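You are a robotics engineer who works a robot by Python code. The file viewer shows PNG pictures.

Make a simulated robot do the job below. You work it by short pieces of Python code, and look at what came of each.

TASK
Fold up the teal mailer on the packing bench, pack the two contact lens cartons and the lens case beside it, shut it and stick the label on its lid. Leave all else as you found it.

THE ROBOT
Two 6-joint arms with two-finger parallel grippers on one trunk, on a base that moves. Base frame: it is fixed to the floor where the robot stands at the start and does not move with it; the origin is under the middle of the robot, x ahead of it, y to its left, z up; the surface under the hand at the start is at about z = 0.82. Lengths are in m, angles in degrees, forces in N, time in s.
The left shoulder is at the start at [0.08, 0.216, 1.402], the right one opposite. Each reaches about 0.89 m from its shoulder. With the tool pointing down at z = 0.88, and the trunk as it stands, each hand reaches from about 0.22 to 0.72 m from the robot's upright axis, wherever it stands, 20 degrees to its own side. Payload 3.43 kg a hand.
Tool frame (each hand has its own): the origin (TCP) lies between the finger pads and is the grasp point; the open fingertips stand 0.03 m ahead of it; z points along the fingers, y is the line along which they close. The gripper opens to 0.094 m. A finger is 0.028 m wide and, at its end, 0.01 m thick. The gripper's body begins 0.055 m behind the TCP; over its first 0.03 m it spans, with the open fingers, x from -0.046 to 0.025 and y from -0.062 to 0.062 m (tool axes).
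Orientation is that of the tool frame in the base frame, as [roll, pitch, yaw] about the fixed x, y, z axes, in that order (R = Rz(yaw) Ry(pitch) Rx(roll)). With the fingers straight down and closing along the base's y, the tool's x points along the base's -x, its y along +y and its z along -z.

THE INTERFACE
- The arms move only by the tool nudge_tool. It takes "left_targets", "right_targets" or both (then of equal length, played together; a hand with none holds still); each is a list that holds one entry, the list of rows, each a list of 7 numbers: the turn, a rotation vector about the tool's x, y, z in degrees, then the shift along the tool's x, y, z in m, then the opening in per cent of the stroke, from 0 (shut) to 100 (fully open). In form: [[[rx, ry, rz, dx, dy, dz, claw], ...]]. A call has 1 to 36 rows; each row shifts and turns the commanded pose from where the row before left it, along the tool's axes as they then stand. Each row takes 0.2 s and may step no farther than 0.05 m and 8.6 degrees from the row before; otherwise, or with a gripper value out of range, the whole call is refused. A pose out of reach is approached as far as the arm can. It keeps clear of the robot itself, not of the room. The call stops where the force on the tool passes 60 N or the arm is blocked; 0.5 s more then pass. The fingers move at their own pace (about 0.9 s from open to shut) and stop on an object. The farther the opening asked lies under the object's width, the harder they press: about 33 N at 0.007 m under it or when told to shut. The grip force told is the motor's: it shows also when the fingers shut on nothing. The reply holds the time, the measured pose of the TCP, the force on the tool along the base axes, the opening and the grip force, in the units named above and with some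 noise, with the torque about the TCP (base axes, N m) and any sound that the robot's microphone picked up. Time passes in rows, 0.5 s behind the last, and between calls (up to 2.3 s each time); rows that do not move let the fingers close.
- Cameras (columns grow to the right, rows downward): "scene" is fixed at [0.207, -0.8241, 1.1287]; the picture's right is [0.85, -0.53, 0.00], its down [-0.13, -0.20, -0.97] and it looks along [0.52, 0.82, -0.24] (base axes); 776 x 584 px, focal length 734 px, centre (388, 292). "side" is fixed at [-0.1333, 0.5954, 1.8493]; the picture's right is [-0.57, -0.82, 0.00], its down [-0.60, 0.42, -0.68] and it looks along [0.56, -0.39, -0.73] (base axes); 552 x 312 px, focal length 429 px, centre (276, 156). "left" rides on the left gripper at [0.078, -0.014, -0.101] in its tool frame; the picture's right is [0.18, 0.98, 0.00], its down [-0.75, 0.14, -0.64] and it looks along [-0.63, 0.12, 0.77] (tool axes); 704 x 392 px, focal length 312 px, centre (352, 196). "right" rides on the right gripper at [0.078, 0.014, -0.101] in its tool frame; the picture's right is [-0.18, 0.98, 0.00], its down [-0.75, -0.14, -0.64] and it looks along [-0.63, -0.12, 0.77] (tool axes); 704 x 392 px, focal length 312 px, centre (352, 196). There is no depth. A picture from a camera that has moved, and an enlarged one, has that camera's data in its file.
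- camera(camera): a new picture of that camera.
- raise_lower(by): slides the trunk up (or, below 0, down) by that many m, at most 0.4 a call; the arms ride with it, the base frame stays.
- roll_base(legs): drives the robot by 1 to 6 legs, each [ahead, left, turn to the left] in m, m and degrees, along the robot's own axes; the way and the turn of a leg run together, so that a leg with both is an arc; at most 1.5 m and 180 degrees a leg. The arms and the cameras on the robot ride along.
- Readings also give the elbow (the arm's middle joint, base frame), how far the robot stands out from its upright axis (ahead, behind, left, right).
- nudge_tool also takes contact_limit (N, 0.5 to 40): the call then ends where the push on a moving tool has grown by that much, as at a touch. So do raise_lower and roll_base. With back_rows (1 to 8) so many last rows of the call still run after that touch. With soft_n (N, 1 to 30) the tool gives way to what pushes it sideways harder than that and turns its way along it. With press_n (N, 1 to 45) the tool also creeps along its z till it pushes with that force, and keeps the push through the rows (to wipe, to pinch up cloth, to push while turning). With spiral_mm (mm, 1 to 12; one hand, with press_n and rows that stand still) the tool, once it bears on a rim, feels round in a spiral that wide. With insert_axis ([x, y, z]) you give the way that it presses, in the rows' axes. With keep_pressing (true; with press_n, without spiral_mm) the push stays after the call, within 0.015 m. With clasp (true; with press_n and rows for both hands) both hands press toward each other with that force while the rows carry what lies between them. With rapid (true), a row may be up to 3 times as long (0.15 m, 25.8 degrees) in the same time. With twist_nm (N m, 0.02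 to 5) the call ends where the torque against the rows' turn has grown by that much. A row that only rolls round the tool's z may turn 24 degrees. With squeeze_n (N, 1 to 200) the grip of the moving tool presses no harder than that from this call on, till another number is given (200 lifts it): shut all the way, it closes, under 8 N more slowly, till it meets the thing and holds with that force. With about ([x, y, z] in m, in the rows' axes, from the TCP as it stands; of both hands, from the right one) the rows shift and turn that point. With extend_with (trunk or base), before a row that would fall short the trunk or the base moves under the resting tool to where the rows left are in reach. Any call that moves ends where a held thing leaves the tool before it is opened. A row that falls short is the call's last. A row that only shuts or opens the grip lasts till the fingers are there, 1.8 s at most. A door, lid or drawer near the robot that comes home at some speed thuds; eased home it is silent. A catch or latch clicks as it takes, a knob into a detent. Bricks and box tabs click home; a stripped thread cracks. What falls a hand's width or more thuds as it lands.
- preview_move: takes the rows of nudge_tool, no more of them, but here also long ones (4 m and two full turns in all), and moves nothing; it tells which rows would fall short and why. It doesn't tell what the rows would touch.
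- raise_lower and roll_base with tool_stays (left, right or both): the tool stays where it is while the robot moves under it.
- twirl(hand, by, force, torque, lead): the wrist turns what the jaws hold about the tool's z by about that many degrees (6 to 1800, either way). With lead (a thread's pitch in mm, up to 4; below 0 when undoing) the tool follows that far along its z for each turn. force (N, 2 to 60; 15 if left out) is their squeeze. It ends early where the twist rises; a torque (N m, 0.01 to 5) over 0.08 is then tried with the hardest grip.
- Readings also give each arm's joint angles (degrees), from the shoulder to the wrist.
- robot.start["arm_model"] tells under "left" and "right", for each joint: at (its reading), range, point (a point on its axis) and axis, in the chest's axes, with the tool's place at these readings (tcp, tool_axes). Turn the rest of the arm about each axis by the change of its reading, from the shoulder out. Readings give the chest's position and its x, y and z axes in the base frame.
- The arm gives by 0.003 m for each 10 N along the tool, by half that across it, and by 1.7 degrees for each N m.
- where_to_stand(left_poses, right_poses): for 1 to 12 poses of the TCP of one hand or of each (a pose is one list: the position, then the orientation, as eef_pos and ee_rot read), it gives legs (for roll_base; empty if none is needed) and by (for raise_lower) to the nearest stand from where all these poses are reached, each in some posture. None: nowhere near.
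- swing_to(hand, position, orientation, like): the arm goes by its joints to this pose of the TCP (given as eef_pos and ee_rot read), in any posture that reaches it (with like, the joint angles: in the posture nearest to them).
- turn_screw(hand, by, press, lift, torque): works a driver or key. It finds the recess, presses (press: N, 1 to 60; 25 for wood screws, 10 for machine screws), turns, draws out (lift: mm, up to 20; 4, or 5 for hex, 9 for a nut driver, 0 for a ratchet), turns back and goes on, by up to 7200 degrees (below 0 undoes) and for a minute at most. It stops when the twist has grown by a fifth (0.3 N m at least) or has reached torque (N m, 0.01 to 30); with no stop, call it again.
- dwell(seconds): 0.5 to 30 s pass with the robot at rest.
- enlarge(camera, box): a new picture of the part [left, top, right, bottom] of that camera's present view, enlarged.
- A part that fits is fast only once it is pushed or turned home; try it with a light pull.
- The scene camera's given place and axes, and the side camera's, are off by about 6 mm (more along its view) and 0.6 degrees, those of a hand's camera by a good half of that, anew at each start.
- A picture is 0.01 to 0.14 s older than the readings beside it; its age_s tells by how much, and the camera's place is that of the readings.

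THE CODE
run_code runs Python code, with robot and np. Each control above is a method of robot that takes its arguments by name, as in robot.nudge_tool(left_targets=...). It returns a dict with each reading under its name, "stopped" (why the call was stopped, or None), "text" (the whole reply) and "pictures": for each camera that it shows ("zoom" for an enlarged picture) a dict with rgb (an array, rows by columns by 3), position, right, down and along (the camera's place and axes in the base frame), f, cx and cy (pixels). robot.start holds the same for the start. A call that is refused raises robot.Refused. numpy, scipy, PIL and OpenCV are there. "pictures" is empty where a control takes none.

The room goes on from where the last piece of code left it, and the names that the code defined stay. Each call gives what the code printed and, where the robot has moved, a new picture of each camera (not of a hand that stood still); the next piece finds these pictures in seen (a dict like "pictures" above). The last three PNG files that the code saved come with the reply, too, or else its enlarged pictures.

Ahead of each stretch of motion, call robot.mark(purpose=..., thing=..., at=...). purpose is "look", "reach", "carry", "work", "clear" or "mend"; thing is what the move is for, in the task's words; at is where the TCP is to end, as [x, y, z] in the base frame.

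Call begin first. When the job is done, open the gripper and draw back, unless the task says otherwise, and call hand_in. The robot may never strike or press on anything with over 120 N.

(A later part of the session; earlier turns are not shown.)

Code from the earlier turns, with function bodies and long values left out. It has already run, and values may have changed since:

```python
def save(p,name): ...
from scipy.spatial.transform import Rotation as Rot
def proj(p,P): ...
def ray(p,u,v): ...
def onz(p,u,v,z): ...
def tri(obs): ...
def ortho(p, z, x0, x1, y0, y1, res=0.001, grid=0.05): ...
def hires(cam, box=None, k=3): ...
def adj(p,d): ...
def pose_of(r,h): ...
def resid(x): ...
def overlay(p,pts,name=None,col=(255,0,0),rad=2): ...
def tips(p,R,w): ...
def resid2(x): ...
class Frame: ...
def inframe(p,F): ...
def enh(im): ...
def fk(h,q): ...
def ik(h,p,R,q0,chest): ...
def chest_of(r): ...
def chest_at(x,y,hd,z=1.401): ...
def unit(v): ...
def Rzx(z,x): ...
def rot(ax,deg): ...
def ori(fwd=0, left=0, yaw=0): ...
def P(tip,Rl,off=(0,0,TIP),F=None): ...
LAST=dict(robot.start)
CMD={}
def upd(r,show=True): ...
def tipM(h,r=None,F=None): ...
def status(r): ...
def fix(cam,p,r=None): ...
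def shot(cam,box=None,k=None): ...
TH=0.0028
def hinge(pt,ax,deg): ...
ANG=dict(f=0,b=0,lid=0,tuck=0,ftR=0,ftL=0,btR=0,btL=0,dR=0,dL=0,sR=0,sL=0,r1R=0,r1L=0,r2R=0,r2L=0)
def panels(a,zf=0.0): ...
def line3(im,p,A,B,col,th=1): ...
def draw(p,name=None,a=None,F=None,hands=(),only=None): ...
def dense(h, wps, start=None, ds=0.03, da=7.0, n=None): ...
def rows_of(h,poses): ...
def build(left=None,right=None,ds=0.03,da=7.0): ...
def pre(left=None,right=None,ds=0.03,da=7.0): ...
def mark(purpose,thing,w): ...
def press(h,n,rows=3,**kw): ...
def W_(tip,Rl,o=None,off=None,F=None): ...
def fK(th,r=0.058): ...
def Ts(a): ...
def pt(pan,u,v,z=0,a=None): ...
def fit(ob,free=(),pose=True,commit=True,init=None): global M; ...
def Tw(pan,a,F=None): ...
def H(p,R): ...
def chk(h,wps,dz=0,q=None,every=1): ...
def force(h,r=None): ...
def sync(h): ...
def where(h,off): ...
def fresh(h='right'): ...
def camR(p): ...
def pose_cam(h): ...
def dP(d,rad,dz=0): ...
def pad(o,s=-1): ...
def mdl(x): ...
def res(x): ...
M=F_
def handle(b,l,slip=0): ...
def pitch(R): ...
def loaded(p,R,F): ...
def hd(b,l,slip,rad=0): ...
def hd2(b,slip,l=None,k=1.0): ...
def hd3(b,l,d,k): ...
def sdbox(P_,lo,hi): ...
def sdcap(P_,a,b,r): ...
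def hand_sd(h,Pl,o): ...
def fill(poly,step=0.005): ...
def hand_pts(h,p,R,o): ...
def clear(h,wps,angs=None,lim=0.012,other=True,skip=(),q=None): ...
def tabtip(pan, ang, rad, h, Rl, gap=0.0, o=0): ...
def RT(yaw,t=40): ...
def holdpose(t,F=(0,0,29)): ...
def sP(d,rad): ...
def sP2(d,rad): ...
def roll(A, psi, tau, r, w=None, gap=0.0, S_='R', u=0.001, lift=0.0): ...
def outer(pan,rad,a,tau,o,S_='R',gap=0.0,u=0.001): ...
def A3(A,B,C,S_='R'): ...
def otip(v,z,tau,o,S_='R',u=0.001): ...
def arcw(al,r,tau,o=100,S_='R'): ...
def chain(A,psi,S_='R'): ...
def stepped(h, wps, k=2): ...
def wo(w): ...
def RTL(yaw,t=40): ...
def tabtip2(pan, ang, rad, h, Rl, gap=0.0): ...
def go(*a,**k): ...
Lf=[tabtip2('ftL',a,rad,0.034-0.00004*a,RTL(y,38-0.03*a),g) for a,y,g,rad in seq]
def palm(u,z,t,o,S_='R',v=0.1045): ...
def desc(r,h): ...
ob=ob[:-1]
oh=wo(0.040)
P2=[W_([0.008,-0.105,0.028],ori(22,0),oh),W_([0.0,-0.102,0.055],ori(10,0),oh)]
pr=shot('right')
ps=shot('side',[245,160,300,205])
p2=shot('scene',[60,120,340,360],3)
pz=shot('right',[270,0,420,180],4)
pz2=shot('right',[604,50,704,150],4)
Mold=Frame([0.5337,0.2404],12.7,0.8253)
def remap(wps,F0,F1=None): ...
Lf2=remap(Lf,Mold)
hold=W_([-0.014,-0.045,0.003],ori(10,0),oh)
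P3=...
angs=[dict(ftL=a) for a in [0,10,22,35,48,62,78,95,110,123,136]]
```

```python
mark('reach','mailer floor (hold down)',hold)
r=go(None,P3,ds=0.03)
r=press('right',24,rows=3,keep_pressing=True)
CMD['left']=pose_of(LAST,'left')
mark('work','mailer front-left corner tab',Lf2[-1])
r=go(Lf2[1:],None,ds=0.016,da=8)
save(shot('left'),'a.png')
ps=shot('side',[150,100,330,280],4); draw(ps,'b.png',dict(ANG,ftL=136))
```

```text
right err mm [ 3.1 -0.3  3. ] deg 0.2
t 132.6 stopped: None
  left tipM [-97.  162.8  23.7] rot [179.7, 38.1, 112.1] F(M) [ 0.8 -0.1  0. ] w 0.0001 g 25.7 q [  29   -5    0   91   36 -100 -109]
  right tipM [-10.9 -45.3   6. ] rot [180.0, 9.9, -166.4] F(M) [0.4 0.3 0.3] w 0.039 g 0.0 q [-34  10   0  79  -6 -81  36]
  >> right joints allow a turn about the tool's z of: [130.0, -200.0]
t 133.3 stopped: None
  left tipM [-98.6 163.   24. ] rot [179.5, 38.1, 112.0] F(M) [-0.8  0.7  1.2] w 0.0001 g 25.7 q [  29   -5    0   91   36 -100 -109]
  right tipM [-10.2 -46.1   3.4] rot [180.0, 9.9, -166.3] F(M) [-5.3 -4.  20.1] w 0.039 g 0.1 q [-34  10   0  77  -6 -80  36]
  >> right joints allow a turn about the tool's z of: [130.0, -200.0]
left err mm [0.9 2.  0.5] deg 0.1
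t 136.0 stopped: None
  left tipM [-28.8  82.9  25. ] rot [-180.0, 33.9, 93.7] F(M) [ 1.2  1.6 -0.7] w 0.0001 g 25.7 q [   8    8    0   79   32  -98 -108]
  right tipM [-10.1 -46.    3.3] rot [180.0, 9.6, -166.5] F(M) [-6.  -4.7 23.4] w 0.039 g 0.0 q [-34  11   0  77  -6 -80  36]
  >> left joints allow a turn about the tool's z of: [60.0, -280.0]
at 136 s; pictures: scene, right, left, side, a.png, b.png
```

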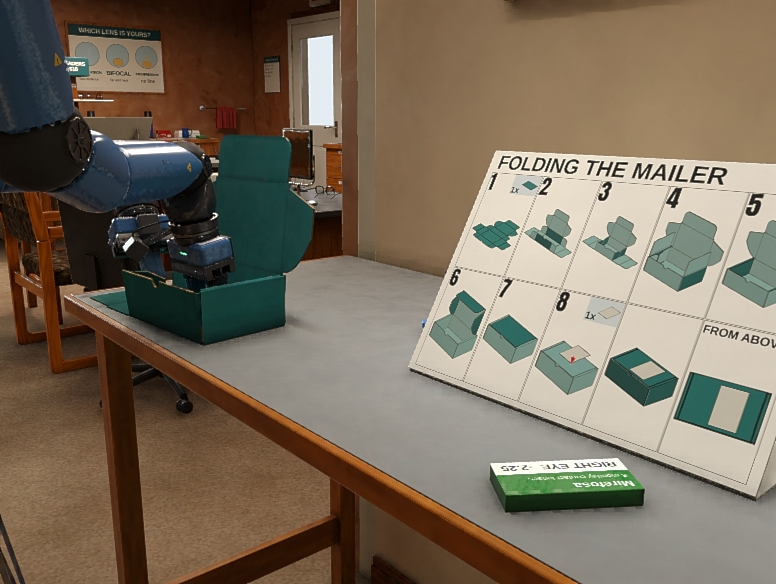

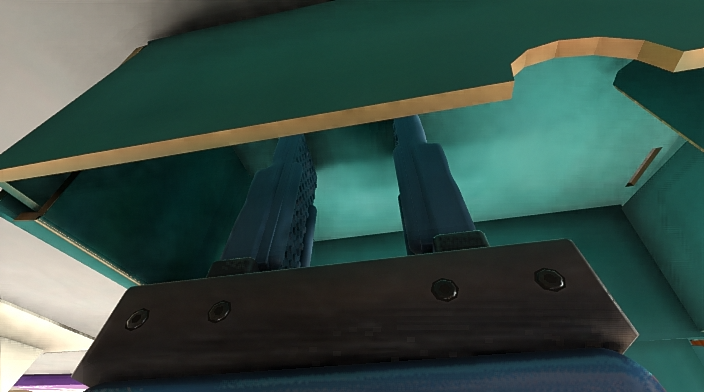

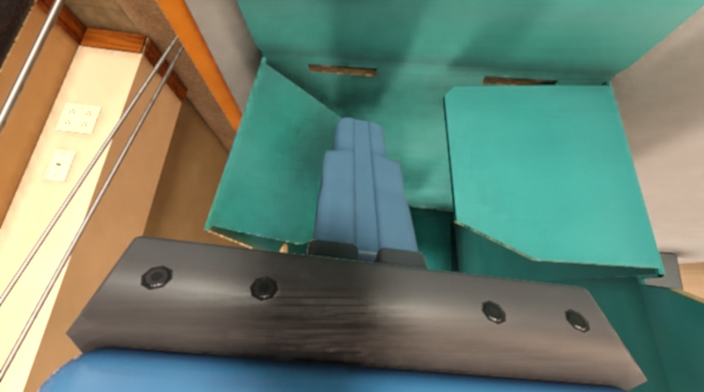

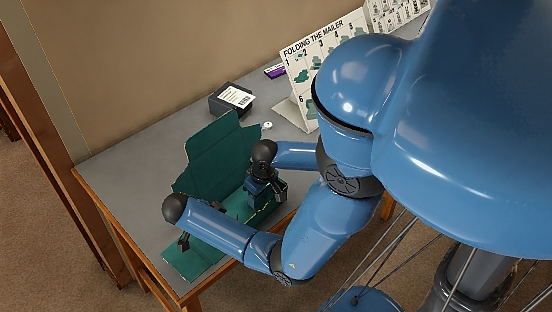

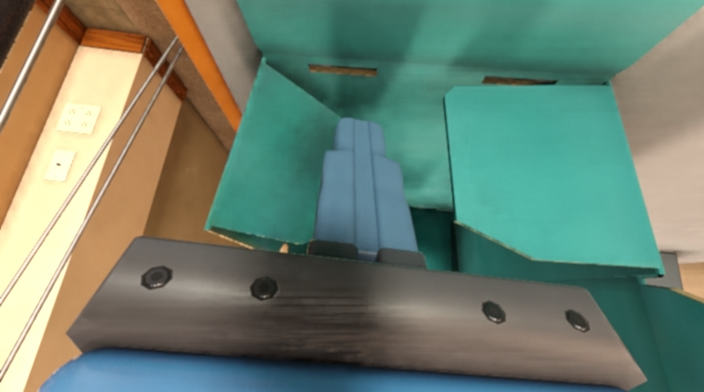

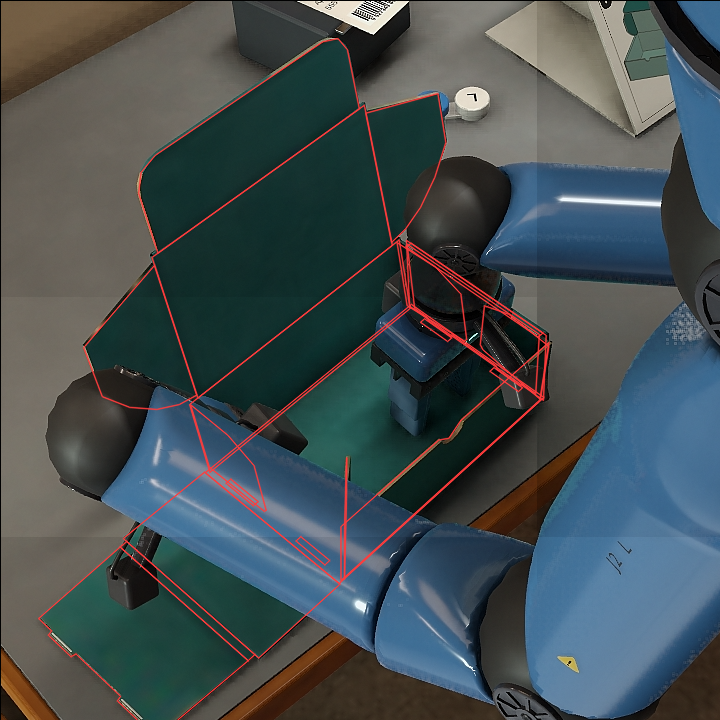

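```python
CMD['left']=pose_of(LAST,'left')
def mixR(R0,R1,t): return R0@Rot.from_rotvec(Rot.from_matrix(R0.T@R1).as_rotvec()*t).as_matrix()
Ra=M.R.T@Lf2[7][1]; Rb=ori(0,-2.6)
L1=[Lf2[9],Lf2[8],Lf2[7],W_([-0.022,0.135,0.036],Ra,0),W_([-0.012,0.172,0.046],mixR(Ra,Rb,0.2),15),W_([-0.003,0.205,0.045],mixR(Ra,Rb,0.55),60),otip(0.2665,0.016,2.6,96,'L',u=0)]
clear('left',L1,[dict(ftL=a) for a in[123,110,95,90,90,90,90]],lim=0.015)
pre(L1,None,ds=0.025,da=8)
```

```text
0 q [  10    8    0   78   33  -97 -108]  low 25 fing-ftL 0
1 q [  12    8    0   79   33  -97 -107]  low 26 fing-ftL 1
2 q [  14    6    0   80   34  -97 -106]  low 27 fing-ftL 1
3 q [  17    8    0   80   33  -99 -108]  low 35 
4 q [ 20   7   0  85  29 -98 -91]  low 45 
5 q [ 18   6   0  90  18 -95 -58]  low 42 
6 q [ 11   8   0  83   3 -92 -12]  low 22 
18 rows: every row is in reach
at 136 s; pictures: scene, side
```

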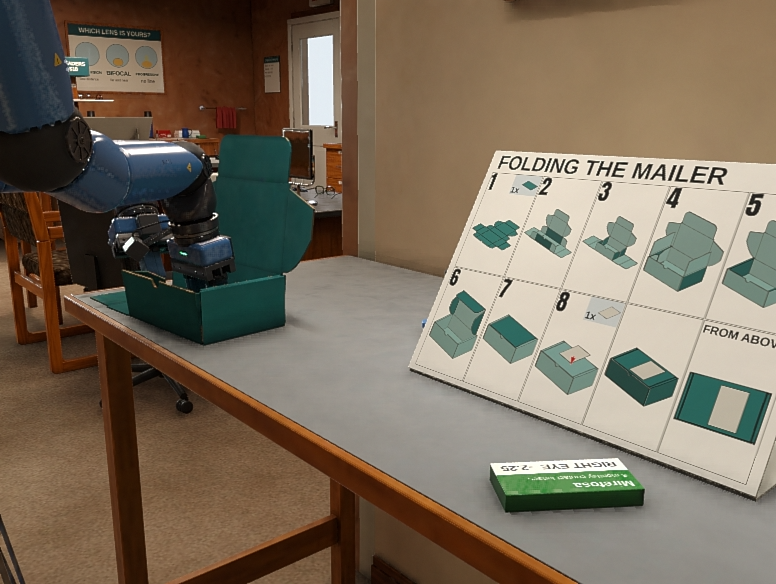

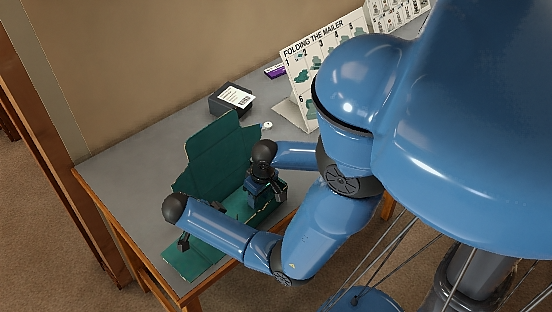

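```python
mark('reach','mailer left side flap',L1[-1])
r=go(L1,None,ds=0.025,da=8)
ANG.update(ftL=90)
pl=shot('left'); draw(pl,'a.png',hands=['left'])
ps=shot('side',[150,150,300,295],5); draw(ps,'b.png',hands=['left'])
pr=shot('right'); draw(pr,'c.png')
print(where('left',pad(96,1)),where('left',pad(96,-1)))
```

```text
left err mm [ 1.2 -2.1 -0.8] deg 0.2
t 140.7 stopped: None
  left tipM [  1.2 218.8  17.3] rot [-177.3, -0.1, -166.0] F(M) [0.1 0.5 0.4] w 0.0902 g 0.0 q [ 11   9   0  83   3 -92 -12]
  right tipM [-10.  -45.9   3.3] rot [180.0, 9.6, -166.5] F(M) [-6.5 -4.9 22.9] w 0.039 g 0.1 q [-34  11   0  77  -6 -80  36]
  >> left joints allow a turn about the tool's z of: [160.0, -180.0]
[  1.  264.3  15.2] [  1.3 173.2  19.5]
at 141 s; pictures: scene, left, side, a.png, b.png, c.png
```

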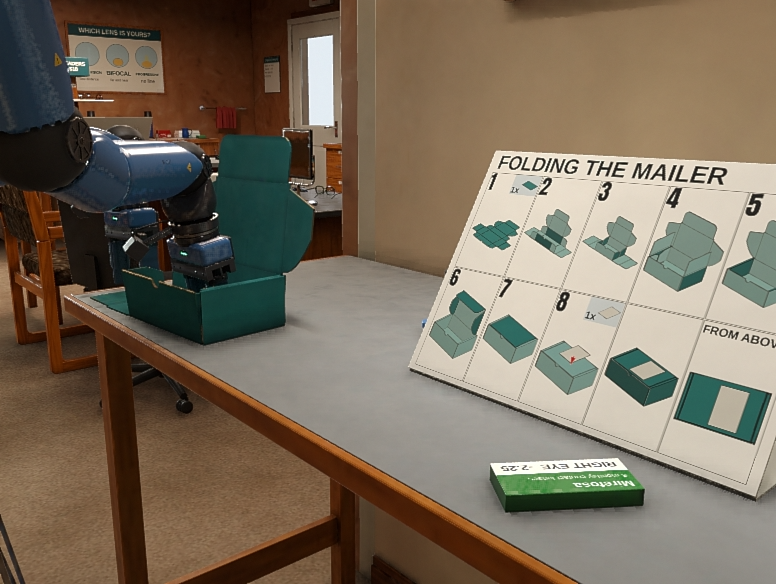

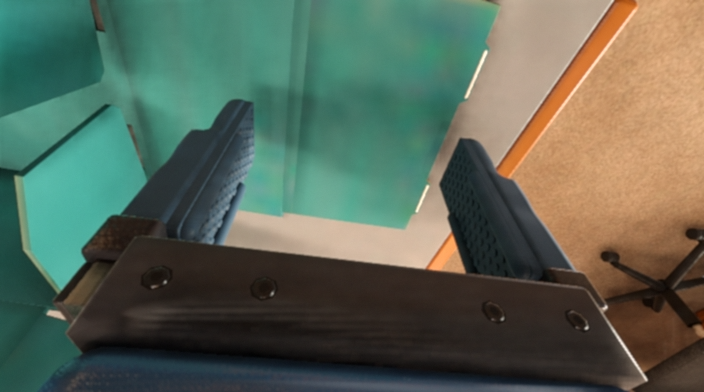

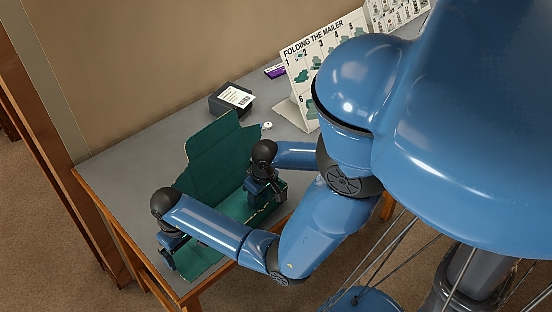

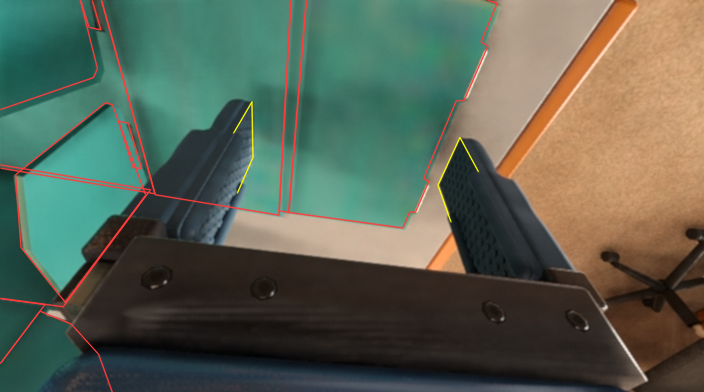

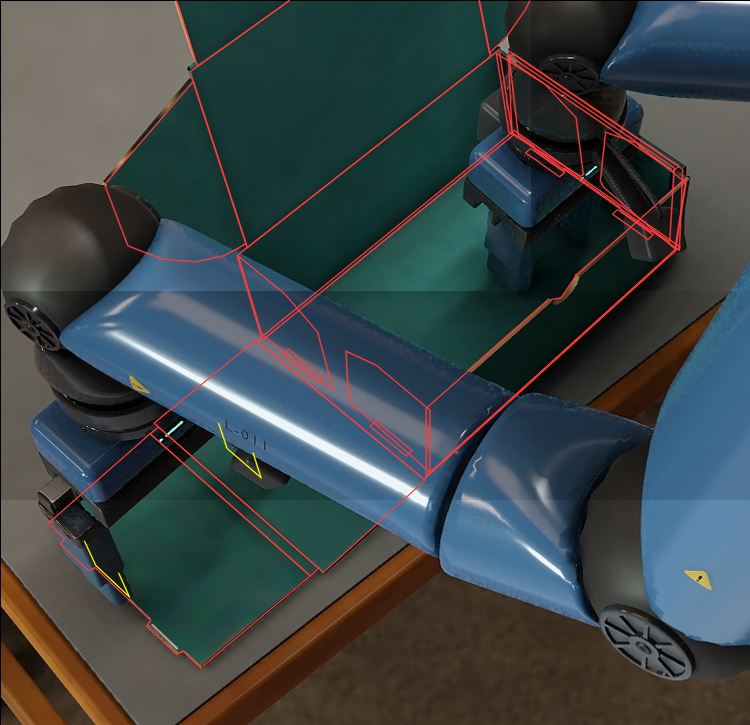

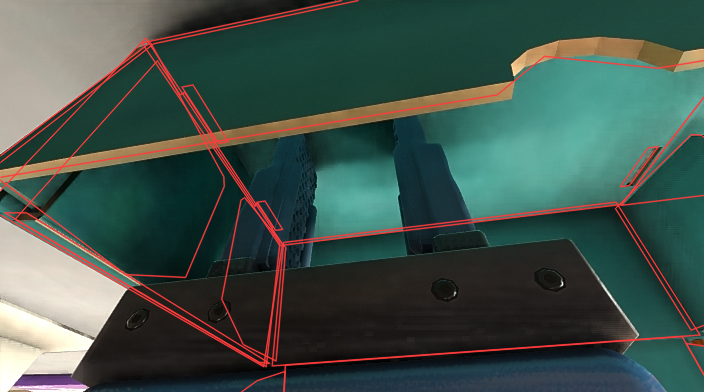

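```python
CMD['left']=pose_of(LAST,'left')
def sc(th,R,tau=2.6,o=96): return otip(0.1885+R*np.cos(np.radians(th)),-0.0025+R*np.sin(np.radians(th)),tau,o,'L',u=0)
S0=[otip(0.2660,0.004,2.6,96,'L',u=0),otip(0.2658,-0.004,2.6,96,'L',u=0),otip(0.2658,-0.004,2.6,96,'L',u=0)]
mark('reach','mailer left side flap',S0[-1])
r=go(S0,None,ds=0.012)
print(where('left',pad(96,1)),where('left',pad(96,-1)), np.round(force('left')@M.R,1))
pl=shot('left',[380,40,540,220],4); draw(pl,'a.png',hands=['left'])
```

```text
left err mm [0.1 1.4 1.6] deg 0.5
t 141.4 stopped: None
  left tipM [  0.1 221.9  -0.3] rot [-177.9, -0.1, -166.0] F(M) [-3.3  0.8  6.8] w 0.0902 g 0.4 q [ 11   9   0  80   2 -89 -12]
  right tipM [ -9.8 -46.    3.4] rot [-180.0, 10.0, -166.4] F(M) [-4.7 -4.1 21.6] w 0.039 g 0.1 q [-34  11   0  77  -6 -80  36]
  >> left joints allow a turn about the tool's z of: [160.0, -180.0]
[ -0.1 267.5  -2. ] [  0.3 176.3   1.4] [-3.5  0.7  6.9]
at 141 s; pictures: scene, left, side, a.png
```

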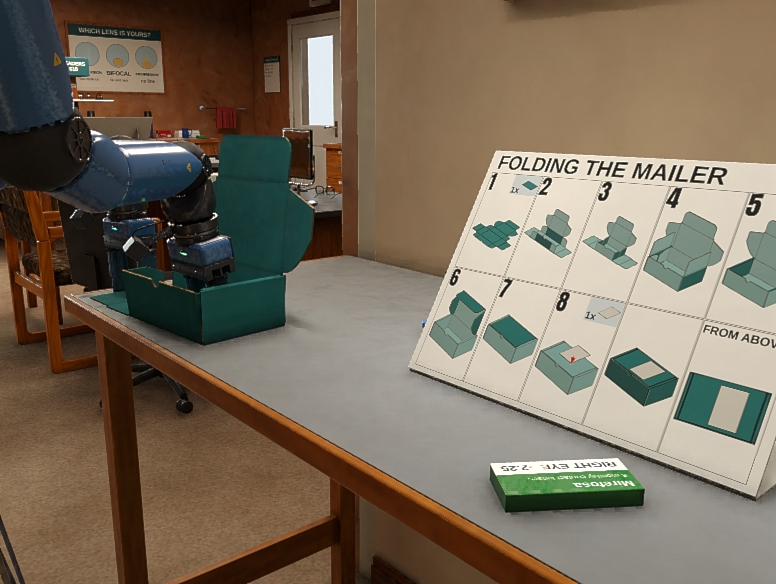

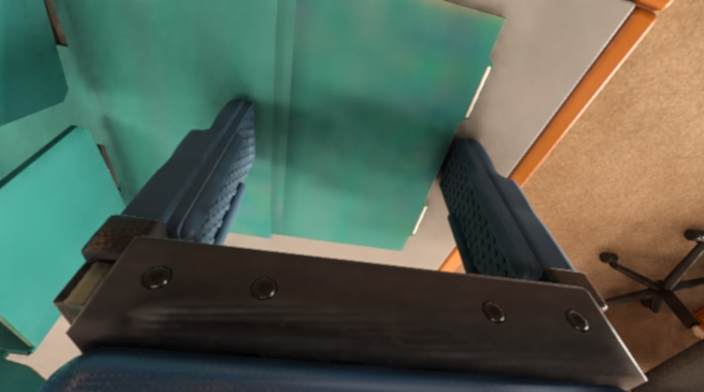

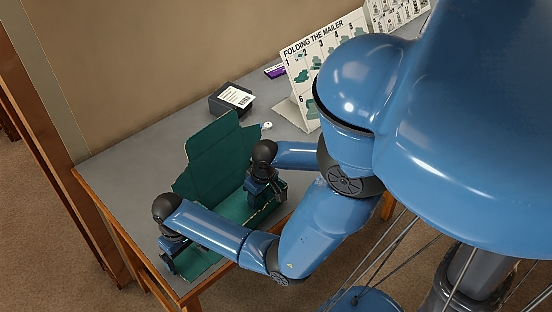

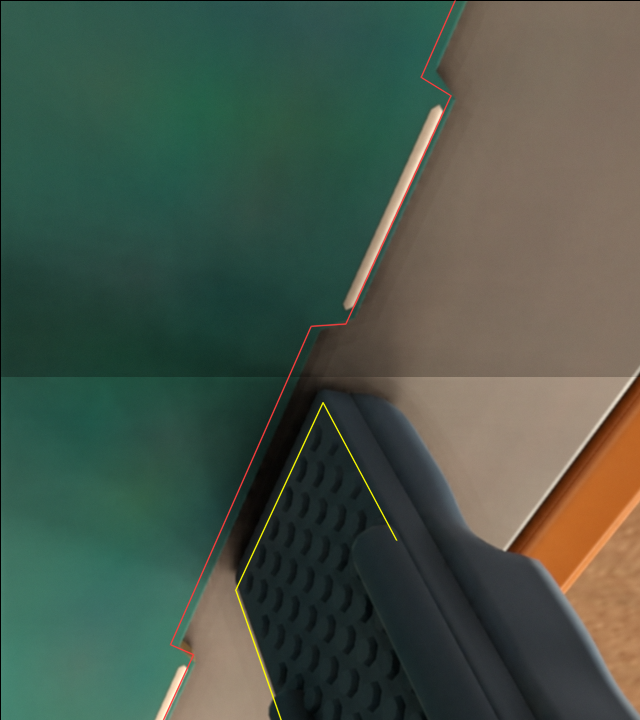

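```python
S1=[otip(0.2615,-0.0033,2.6,96,'L',u=0),otip(0.2578,-0.003,2.6,96,'L',u=0),sc(3,0.0692),sc(8,0.0692),sc(14,0.0694),sc(21,0.0697),sc(28,0.070)]
mark('work','mailer left side flap',S1[-1])
r=go(S1,None,ds=0.012)
print(where('left',pad(96,1)),where('left',pad(96,-1)), np.round(force('left')@M.R,1))
pl=shot('left'); draw(pl,'a.png',dict(ANG,r2L=32),hands=['left'])
```

```text
left err mm [0.7 3.7 0.5] deg 1.0
t 143.2 stopped: None
  left tipM [  0.7 208.9  32.9] rot [-178.4, -0.1, -166.2] F(M) [-2.   9.5  2.7] w 0.0916 g 4.4 q [  9   8   0  87   2 -95 -10]
  right tipM [-10.1 -45.7   2. ] rot [-179.9, 10.0, -166.5] F(M) [-5.4 -4.9 23.8] w 0.039 g 0.1 q [-34  11   0  77  -6 -80  36]
  >> left joints allow a turn about the tool's z of: [160.0, -180.0]
[  0.7 254.5  31.6] [  0.7 163.3  34.2] [-2.2  9.4  2.8]
at 143 s; pictures: scene, left, side, a.png
```

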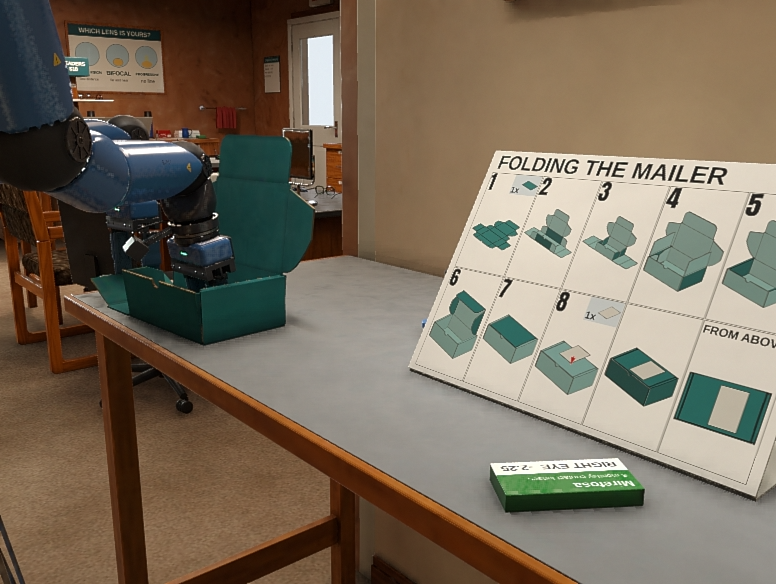

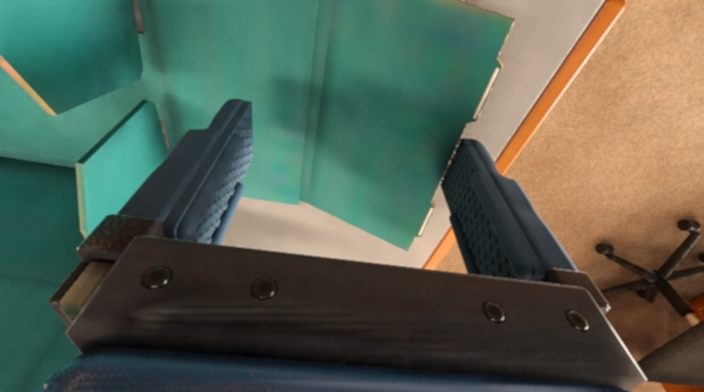

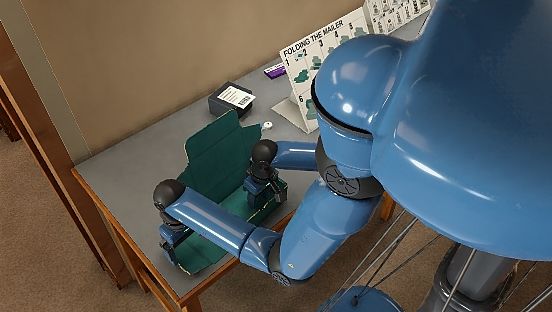

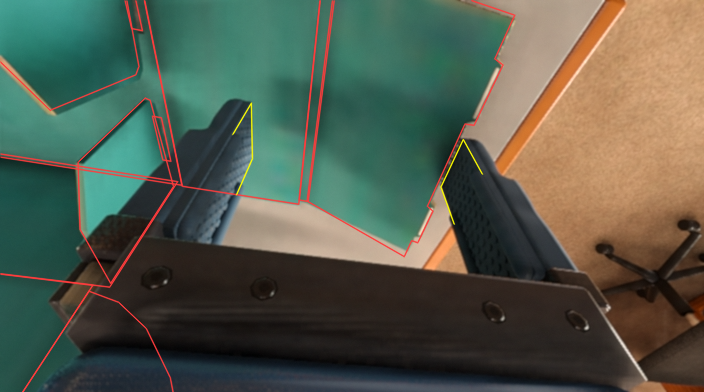

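```python
def flapgrip(A,phi,o=0,r=0.051):
    C=np.array([0.1075+0.0813*np.cos(np.radians(A)),-0.0014+0.0813*np.sin(np.radians(A))])
    t=C+r*np.array([-np.sin(np.radians(phi)),np.cos(np.radians(phi))])
    return W_([0,t[0],t[1]],ori(0,phi),o)
O=lambda v,z,t,o: otip(v,z,t,o,'L',u=0)
G0=flapgrip(1,8)
S2=[sc(37,0.070),sc(46,0.070),sc(55,0.070),O(0.218,0.059,3,82),O(0.206,0.058,2,60),O(0.195,0.055,0,40),O(0.187,0.052,-4,22),(G0[0],G0[1],8),G0,G0]
clear('left',S2,[dict(r2L=a) for a in[40,50,58,66,76,85,92,98,98,98]],lim=0.012,skip=('r2L',))
mark('work','mailer left side flap',G0)
r=go(S2,None,ds=0.014,squeeze_n=16)
pl=shot('left'); draw(pl,'a.png',dict(ANG,r2L=90,r1L=8),hands=['left'])
```

```text
0 q [  8   8   0  88   3 -97  -9]  low 46 
1 q [  7   8   0  90   3 -98  -8]  low 54 
2 q [   6    7    0   92    3 -100   -6]  low 61 
3 q [   6    7    0   92    3 -100   -6]  low 65 
4 q [   5    7    0   92    2 -100   -5]  low 64 
5 q [  3   7   0  92   0 -99  -4]  low 62 
6 q [  1   7   0  91  -4 -98  -3]  low 57 
7 q [  0   7   0  91  -8 -98  -2]  low 55 
8 q [  0   7   0  91  -8 -98  -2]  low 56 
9 q [  0   7   0  91  -8 -98  -2]  low 56 
left err mm [ 0.2  1.  -1. ] deg 0.5
t 150.1 stopped: None
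  left tipM [  0.3 182.7  49.6] rot [171.8, 0.3, -166.5] F(M) [0.4 2.1 1. ] w 0.0022 g 17.3 q [  0   7   0  91  -8 -97  -2]
  right tipM [-10.  -45.7   1.8] rot [180.0, 9.5, -166.5] F(M) [-7.1 -4.3 22.6] w 0.039 g 0.1 q [-34  11   0  77  -6 -80  36]
  >> left joints allow a turn about the tool's z of: [170.0, -170.0]
at 150 s; pictures: scene, left, side, a.png
```

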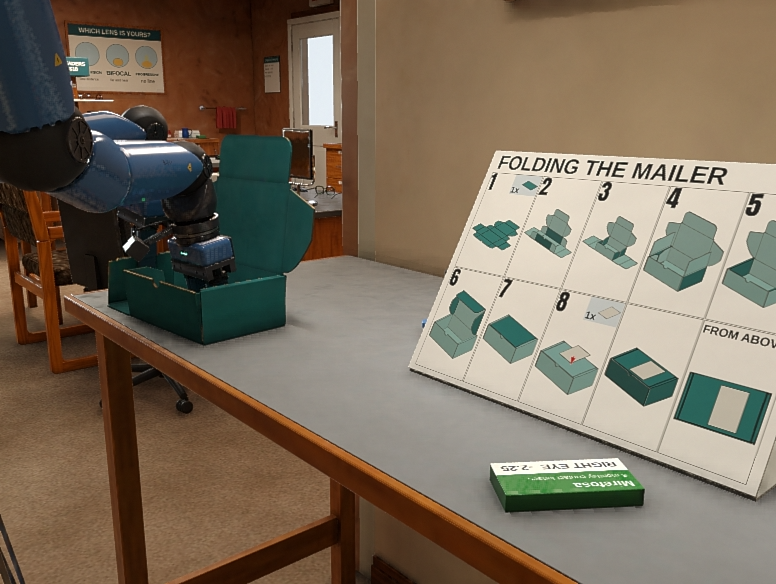

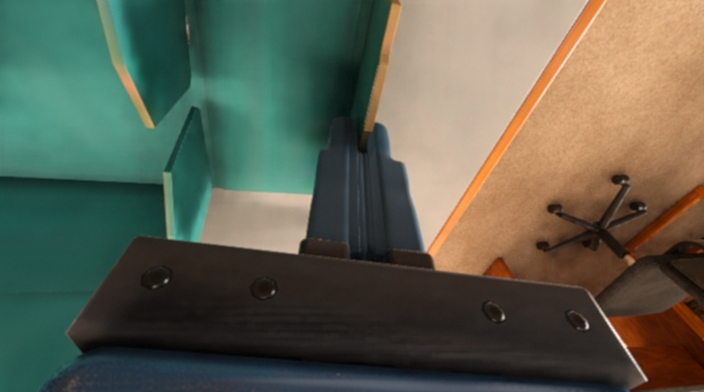

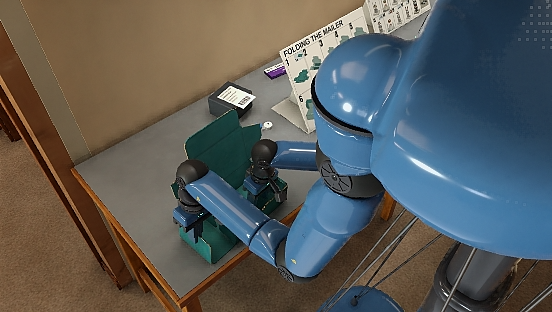

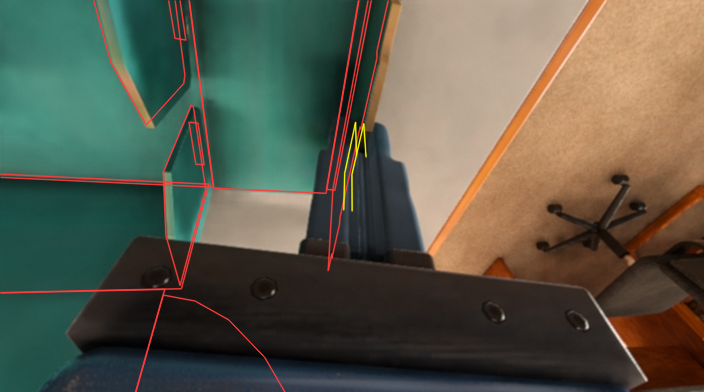

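```python
As=[8,18,28,38,48,58,68]; ph=[9,10,10,10,10,10,10]
S3=[flapgrip(A,p_) for A,p_ in zip(As,ph)]
clear('left',S3,[dict(sL=A,r1L=5,r2L=85+p_-A) for A,p_ in zip(As,ph)],lim=0.03,skip=('r2L',))
pre(S3,None,ds=0.016)
```

```text
0 q [ -1   7   0  93  -9 -99  -1]  low 66 
1 q [  -2    7    0   95  -10 -102   -1]  low 79 
2 q [  -3    7    0   97  -10 -104    0]  low 92 
3 q [  -4    8    0   99  -10 -107    0]  low 104 
4 q [  -6    8    0  100  -10 -109    1]  low 115 
5 q [  -7    8    0  101  -11 -110    3]  low 123 
6 q [  -9    9    0  101  -11 -112    4]  low 130 
7 rows: every row is in reach
at 150 s; pictures: scene, side
```

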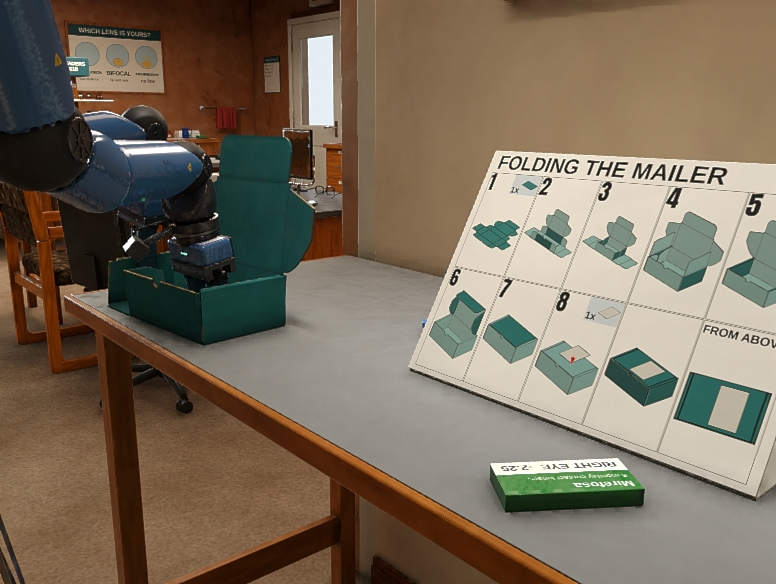

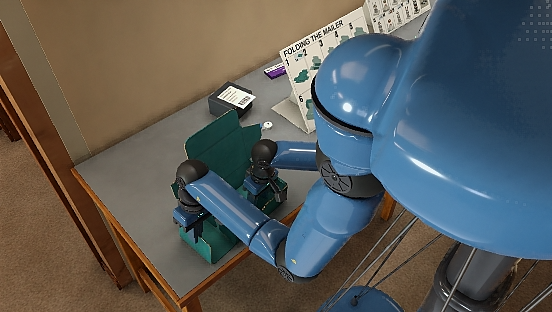

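```python
As=[4,12,22,33,44,55]; ph=[15,20,20,20,20,20]
S3=[flapgrip(A,p_) for A,p_ in zip(As,ph)]
clear('left',S3,[dict(sL=A,r1L=5,r2L=85+p_-A) for A,p_ in zip(As,ph)],lim=0.03,skip=('r2L',))
mark('work','mailer left side wall',S3[-1])
r=go(S3,None,ds=0.018,da=8,allow=True)
pl=shot('left'); draw(pl,'a.png',dict(ANG,sL=55,r2L=50,r1L=5),hands=['left'])
p2=shot('scene',[60,200,240,350],4); draw(p2,'b.png',dict(ANG,sL=55,r2L=50,r1L=5),only=['sL','r1L','r2L','f'])
```

```text
0 q [ -5   7   0  90 -15 -98   2]  low 58 
1 q [  -9    7    0   90  -20 -100    5]  low 67 
2 q [  -9    8    0   93  -20 -103    4]  low 81 
3 q [ -10    8    0   95  -20 -105    4]  low 95 
4 q [ -12    8    0   96  -21 -108    5]  low 107 
5 q [ -13    9    0   97  -21 -110    6]  low 117 
left err mm [ 0.  -0.6  0.8] deg 0.5
t 152.0 stopped: None
  left tipM [  0.1 135.9 113.9] rot [160.3, 0.1, -166.6] F(M) [-0.  -2.3 -5. ] w 0.0025 g 16.9 q [ -13    9    0   98  -20 -110    6]
  right tipM [ -9.8 -45.1   2.9] rot [180.0, 9.5, -166.6] F(M) [-6.  -3.9 23.4] w 0.039 g 0.2 q [-34  11   0  77  -6 -80  36]
  >> left joints allow a turn about the tool's z of: [170.0, -160.0]
at 152 s; pictures: scene, left, side, a.png, b.png
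```

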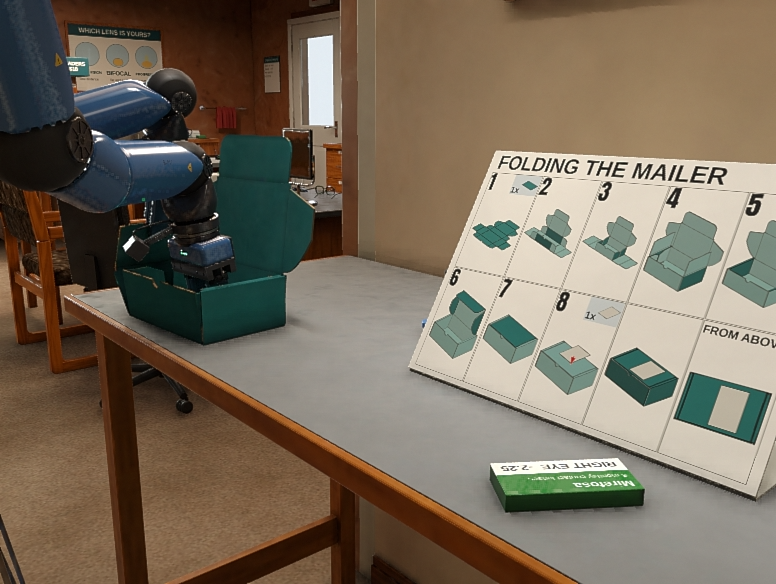

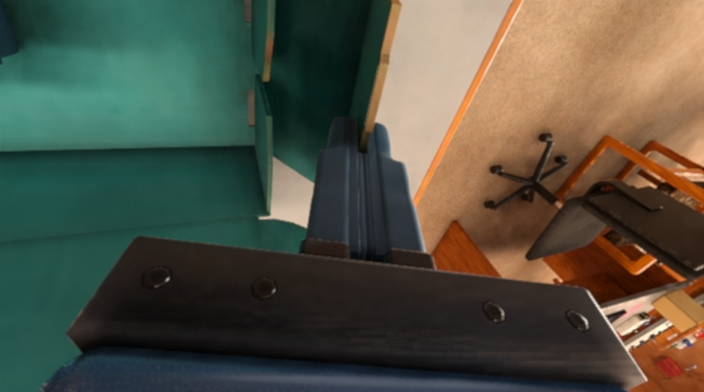

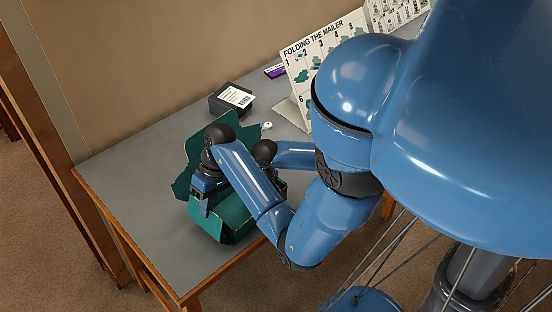

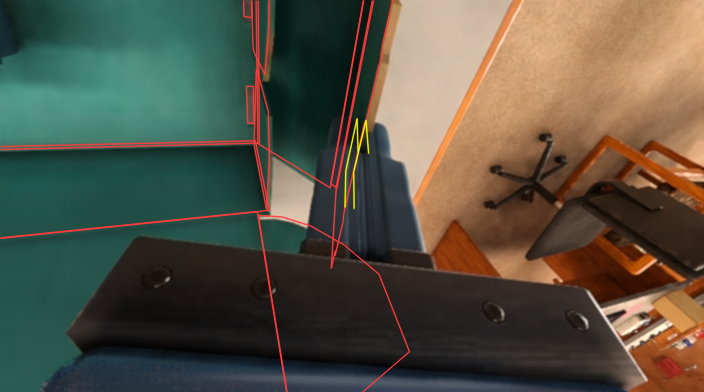

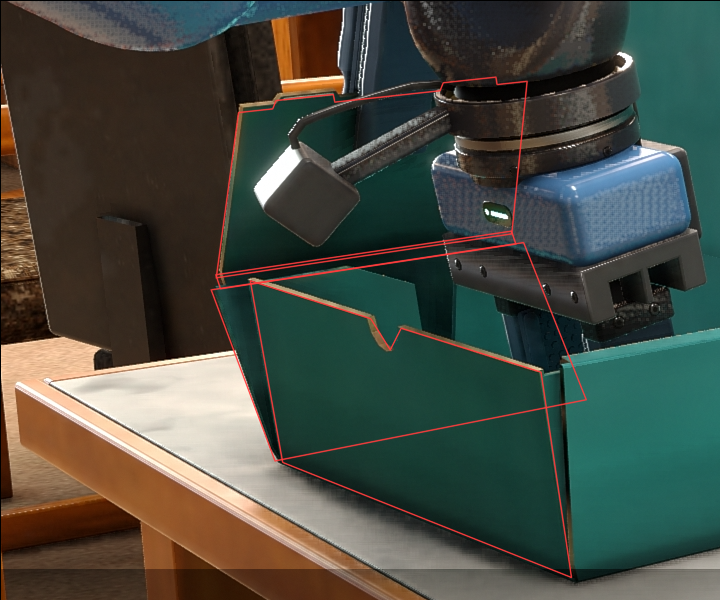

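```python
S4=[W_([0,0.1365,0.114],ori(0,19),40),W_([0,0.142,0.117],ori(0,13),80),O(0.195,0.118,-5,100),O(0.208,0.100,8,100),O(0.210,0.075,20,100),O(0.205,0.046,32,100),O(0.194,0.020,42,100)]
clear('left',S4[2:],dict(sL=24,r1L=5,r2L=58),lim=0.015)
mark('reach','mailer left side wall',S4[-1])
r=go(S4,None,ds=0.025,da=7,allow=True,squeeze_n=200)
a=dict(ANG,sL=24,r1L=5,r2L=58)
pl=shot('left'); draw(pl,'a.png',a,hands=['left'])
p2=shot('scene',[60,200,240,350],4); draw(p2,'b.png',a,only=['sL','r1L','r2L','f'])
```

```text
0 q [  -3    8    0  101   -5 -109    1]  low 116 
1 q [   6    8    0   99    8 -109   -4]  low 106 
2 q [  13    9    0   93   20 -107   -9]  low 79 
3 q [  19   11    0   84   31 -104  -15]  low 48 
4 q [  22   13    0   72   39 -102  -20]  low 20 
left err mm [-0.2  1.9 -0.8] deg 0.1
t 154.8 stopped: None
  left tipM [ -0.3 160.6  51. ] rot [-138.0, -0.1, -166.3] F(M) [ 0.1 -0.   0.2] w 0.0936 g 0.0 q [  22   14    0   72   39 -102  -20]
  right tipM [ -9.6 -44.8   3.1] rot [180.0, 9.6, -166.5] F(M) [-4.5 -3.4 21.6] w 0.039 g 0.0 q [-34  11   0  77  -6 -80  36]
  >> left joints allow a turn about the tool's z of: [150.0, -190.0]
at 155 s; pictures: scene, left, side, a.png, b.png
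```

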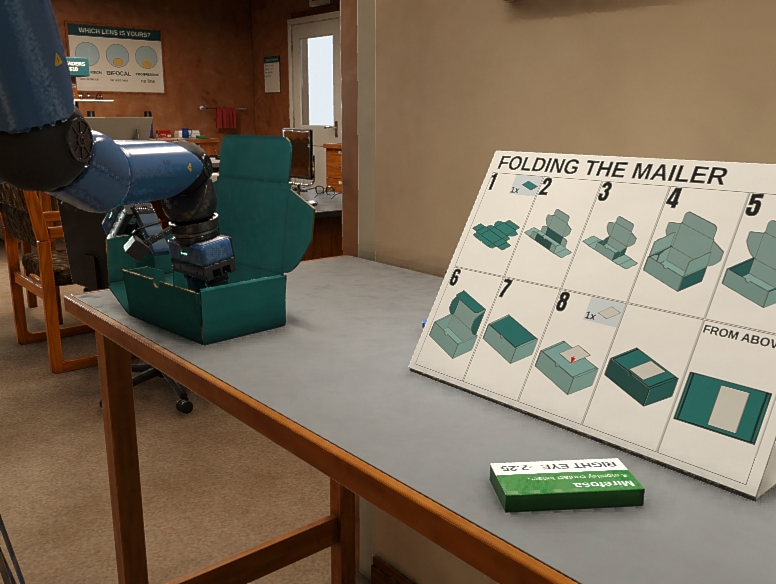

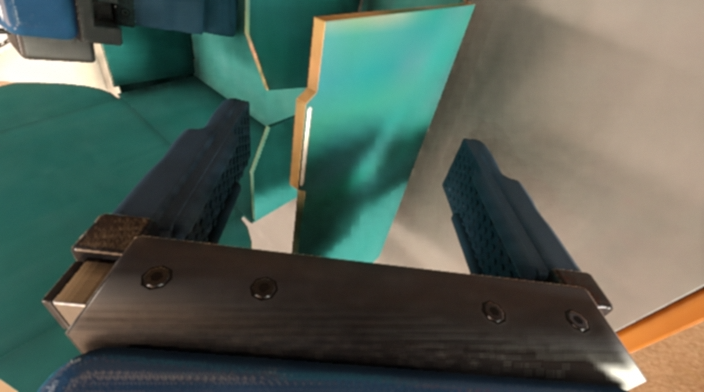

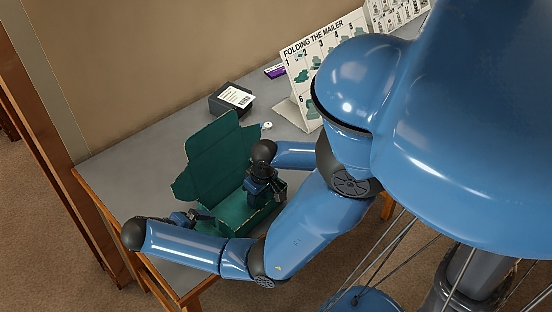

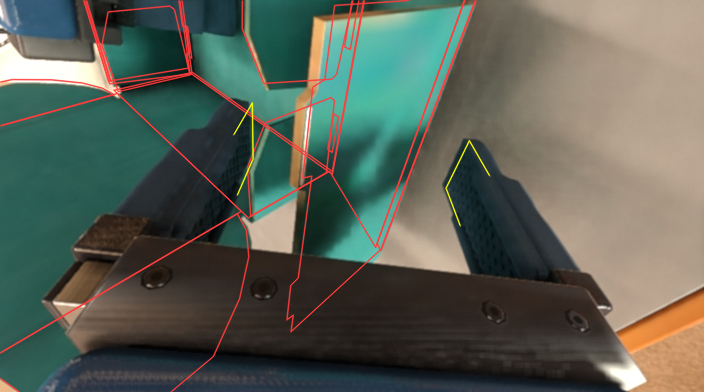

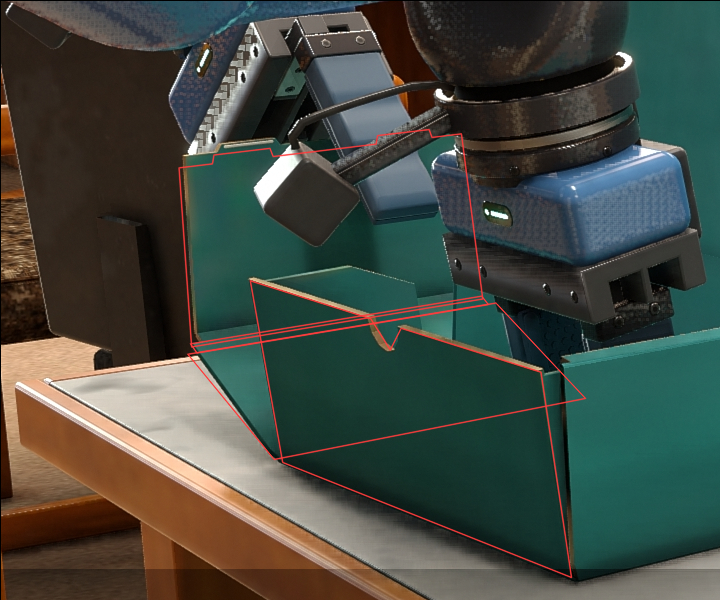

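```python
OL=lambda v,z,t,o: otip(v,z,t,o,'L',u=0.0)
def aw(al,r,tau=42): return OL(0.1075+r*np.cos(np.radians(al)),-0.0014+r*np.sin(np.radians(al)),tau,100)
S5=[OL(0.178,0.019,42,100),aw(26,0.068),aw(38,0.067),aw(50,0.066),aw(62,0.065),aw(74,0.064),aw(82,0.063),aw(87,0.063)]
clear('left',S5,[dict(sL=A,r1L=5,r2L=58) for A in[27,30,41,51,63,75,83,88]],lim=0.012,skip=('sL','r1L'))
mark('work','mailer left side wall',S5[-1])
r=go(S5,None,ds=0.018,allow=True)
a=dict(ANG,sL=88,r1L=5,r2L=58)
pl=shot('left'); draw(pl,'a.png',a,hands=['left'])
p2=shot('scene',[60,200,240,350],4); draw(p2,'b.png',a,only=['sL','r1L','r2L','f'],hands=['left'])
print(where('left',pad(100,1)))
```

```text
0 q [  20   12    0   74   39 -101  -19]  low 19 fing-r2L 10, body-r2L 11
1 q [  19   11    0   76   40 -102  -16]  low 28 fing-r2L 0
2 q [  18   11    0   80   40 -103  -14]  low 40 fing-r2L 2
3 q [  16   10    0   82   41 -103  -12]  low 49 fing-r2L 2
4 q [  15    9    0   84   41 -103   -9]  low 56 fing-r2L 5
5 q [  13    9    0   86   42 -103   -8]  low 60 fing-r2L 9
6 q [  12    8    0   86   42 -102   -6]  low 61 fing-ftL 11, fing-btL 10, fing-r2L 10
7 q [  11    8    0   87   42 -102   -6]  low 62 fing-ftL 6, fing-btL 4, fing-r2L 11
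left err mm [0.9 3.5 0. ] deg 0.1
t 156.9 stopped: None
  left tipM [ 0.8 79.  93.3] rot [-138.1, 0.0, -166.3] F(M) [0.2 1.6 0.1] w 0.094 g 0.8 q [  12    8    0   86   42 -102   -6]
  right tipM [ -9.5 -44.7   3.1] rot [179.9, 9.8, -166.5] F(M) [-4.7 -3.9 22.1] w 0.039 g 0.0 q [-34  11   0  77  -6 -80  36]
  >> left joints allow a turn about the tool's z of: [160.0, -170.0]
[  0.9 114.4  61.6]
at 157 s; pictures: scene, left, side, a.png, b.png
```

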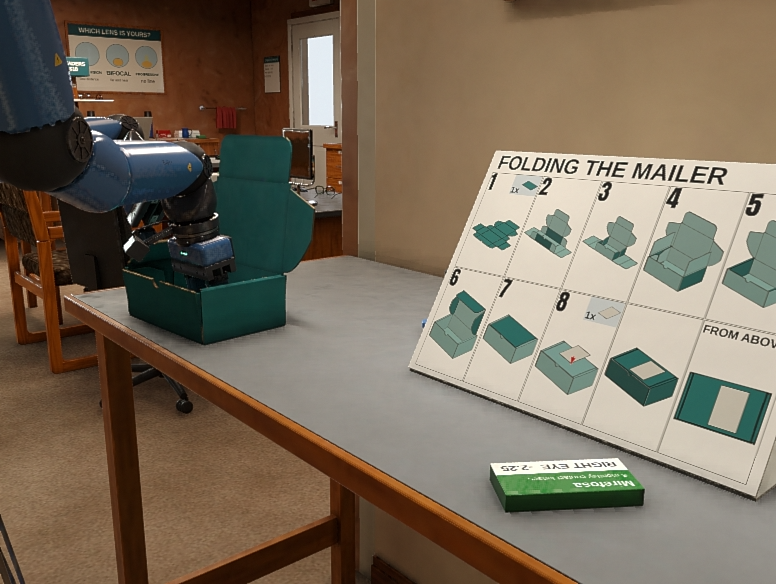

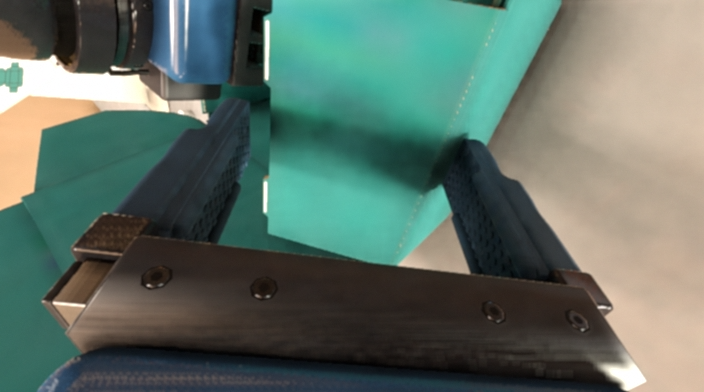

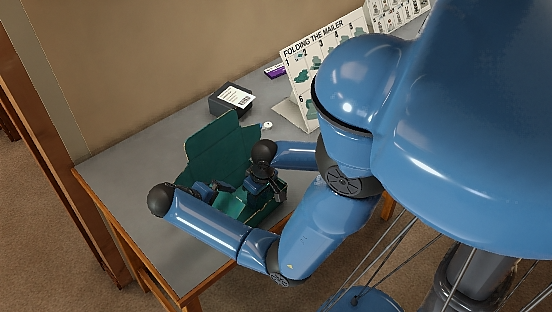

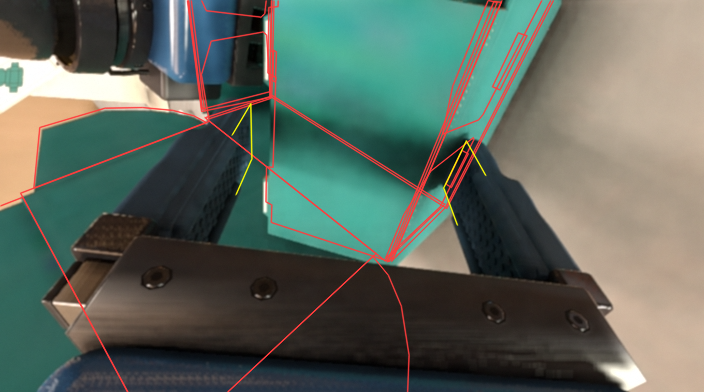

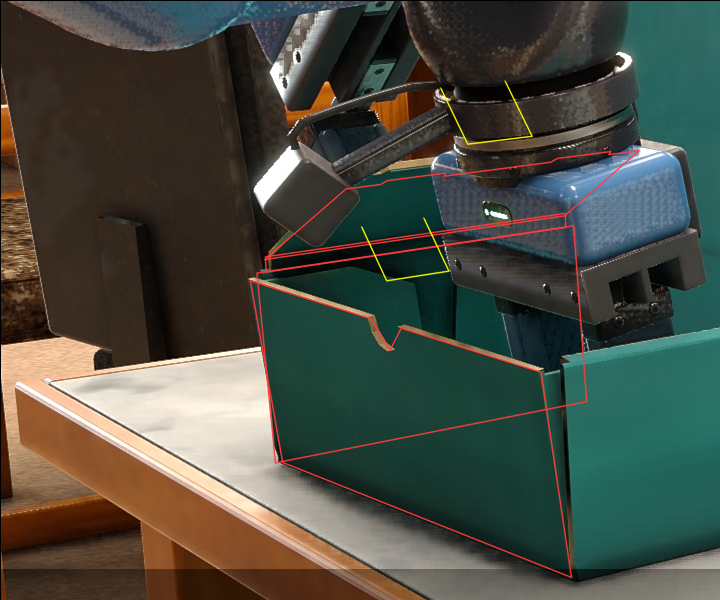

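```python
ob=[(pl,'r2L',(0.063,0.262,-TH),(268,234)),(pl,'r2L',(0.066,0.189,-TH),(394,263)),(pl,'r2L',(0.048,0.2655,-TH),(263,211)),(pl,'r2L',(-0.024,0.2655,-TH),(264,52)),(p2,'r2L',(-0.066,0.189,0),(268,259))]
F,a=fit(ob,free=['sL','r2L'],pose=False,init=dict(sL=86,r1L=5,r2L=58),commit=False)
ANG.update(sL=a['sL'],r1L=5,r2L=a['r2L'])
pp,RR=pose_of(LAST,'left')
for z in(0,-TH): print('flap end in tool',np.round((M.w(pt('r2L',0,0.262,z))-pp)@RR*1000,1),np.round(pt('r2L',0,0.262,z)*1000,1))
```

```text
pose [0.5378 0.246  0.8253] 13.8 shift [0. 0. 0.] {'sL': 87.0, 'r2L': 55.8}
res mm [ 0.2 -1.2 -1.7  2.2 -0.3  0.2 -0.3 10.9 -1.9  0. ]
flap end in tool [  0.8 -38.8  29. ] [  0.   48.8 117.7]
flap end in tool [  0.8 -39.3  26.3] [  0.   50.3 120.1]
at 157 s; pictures: none, as the robot has not moved
```

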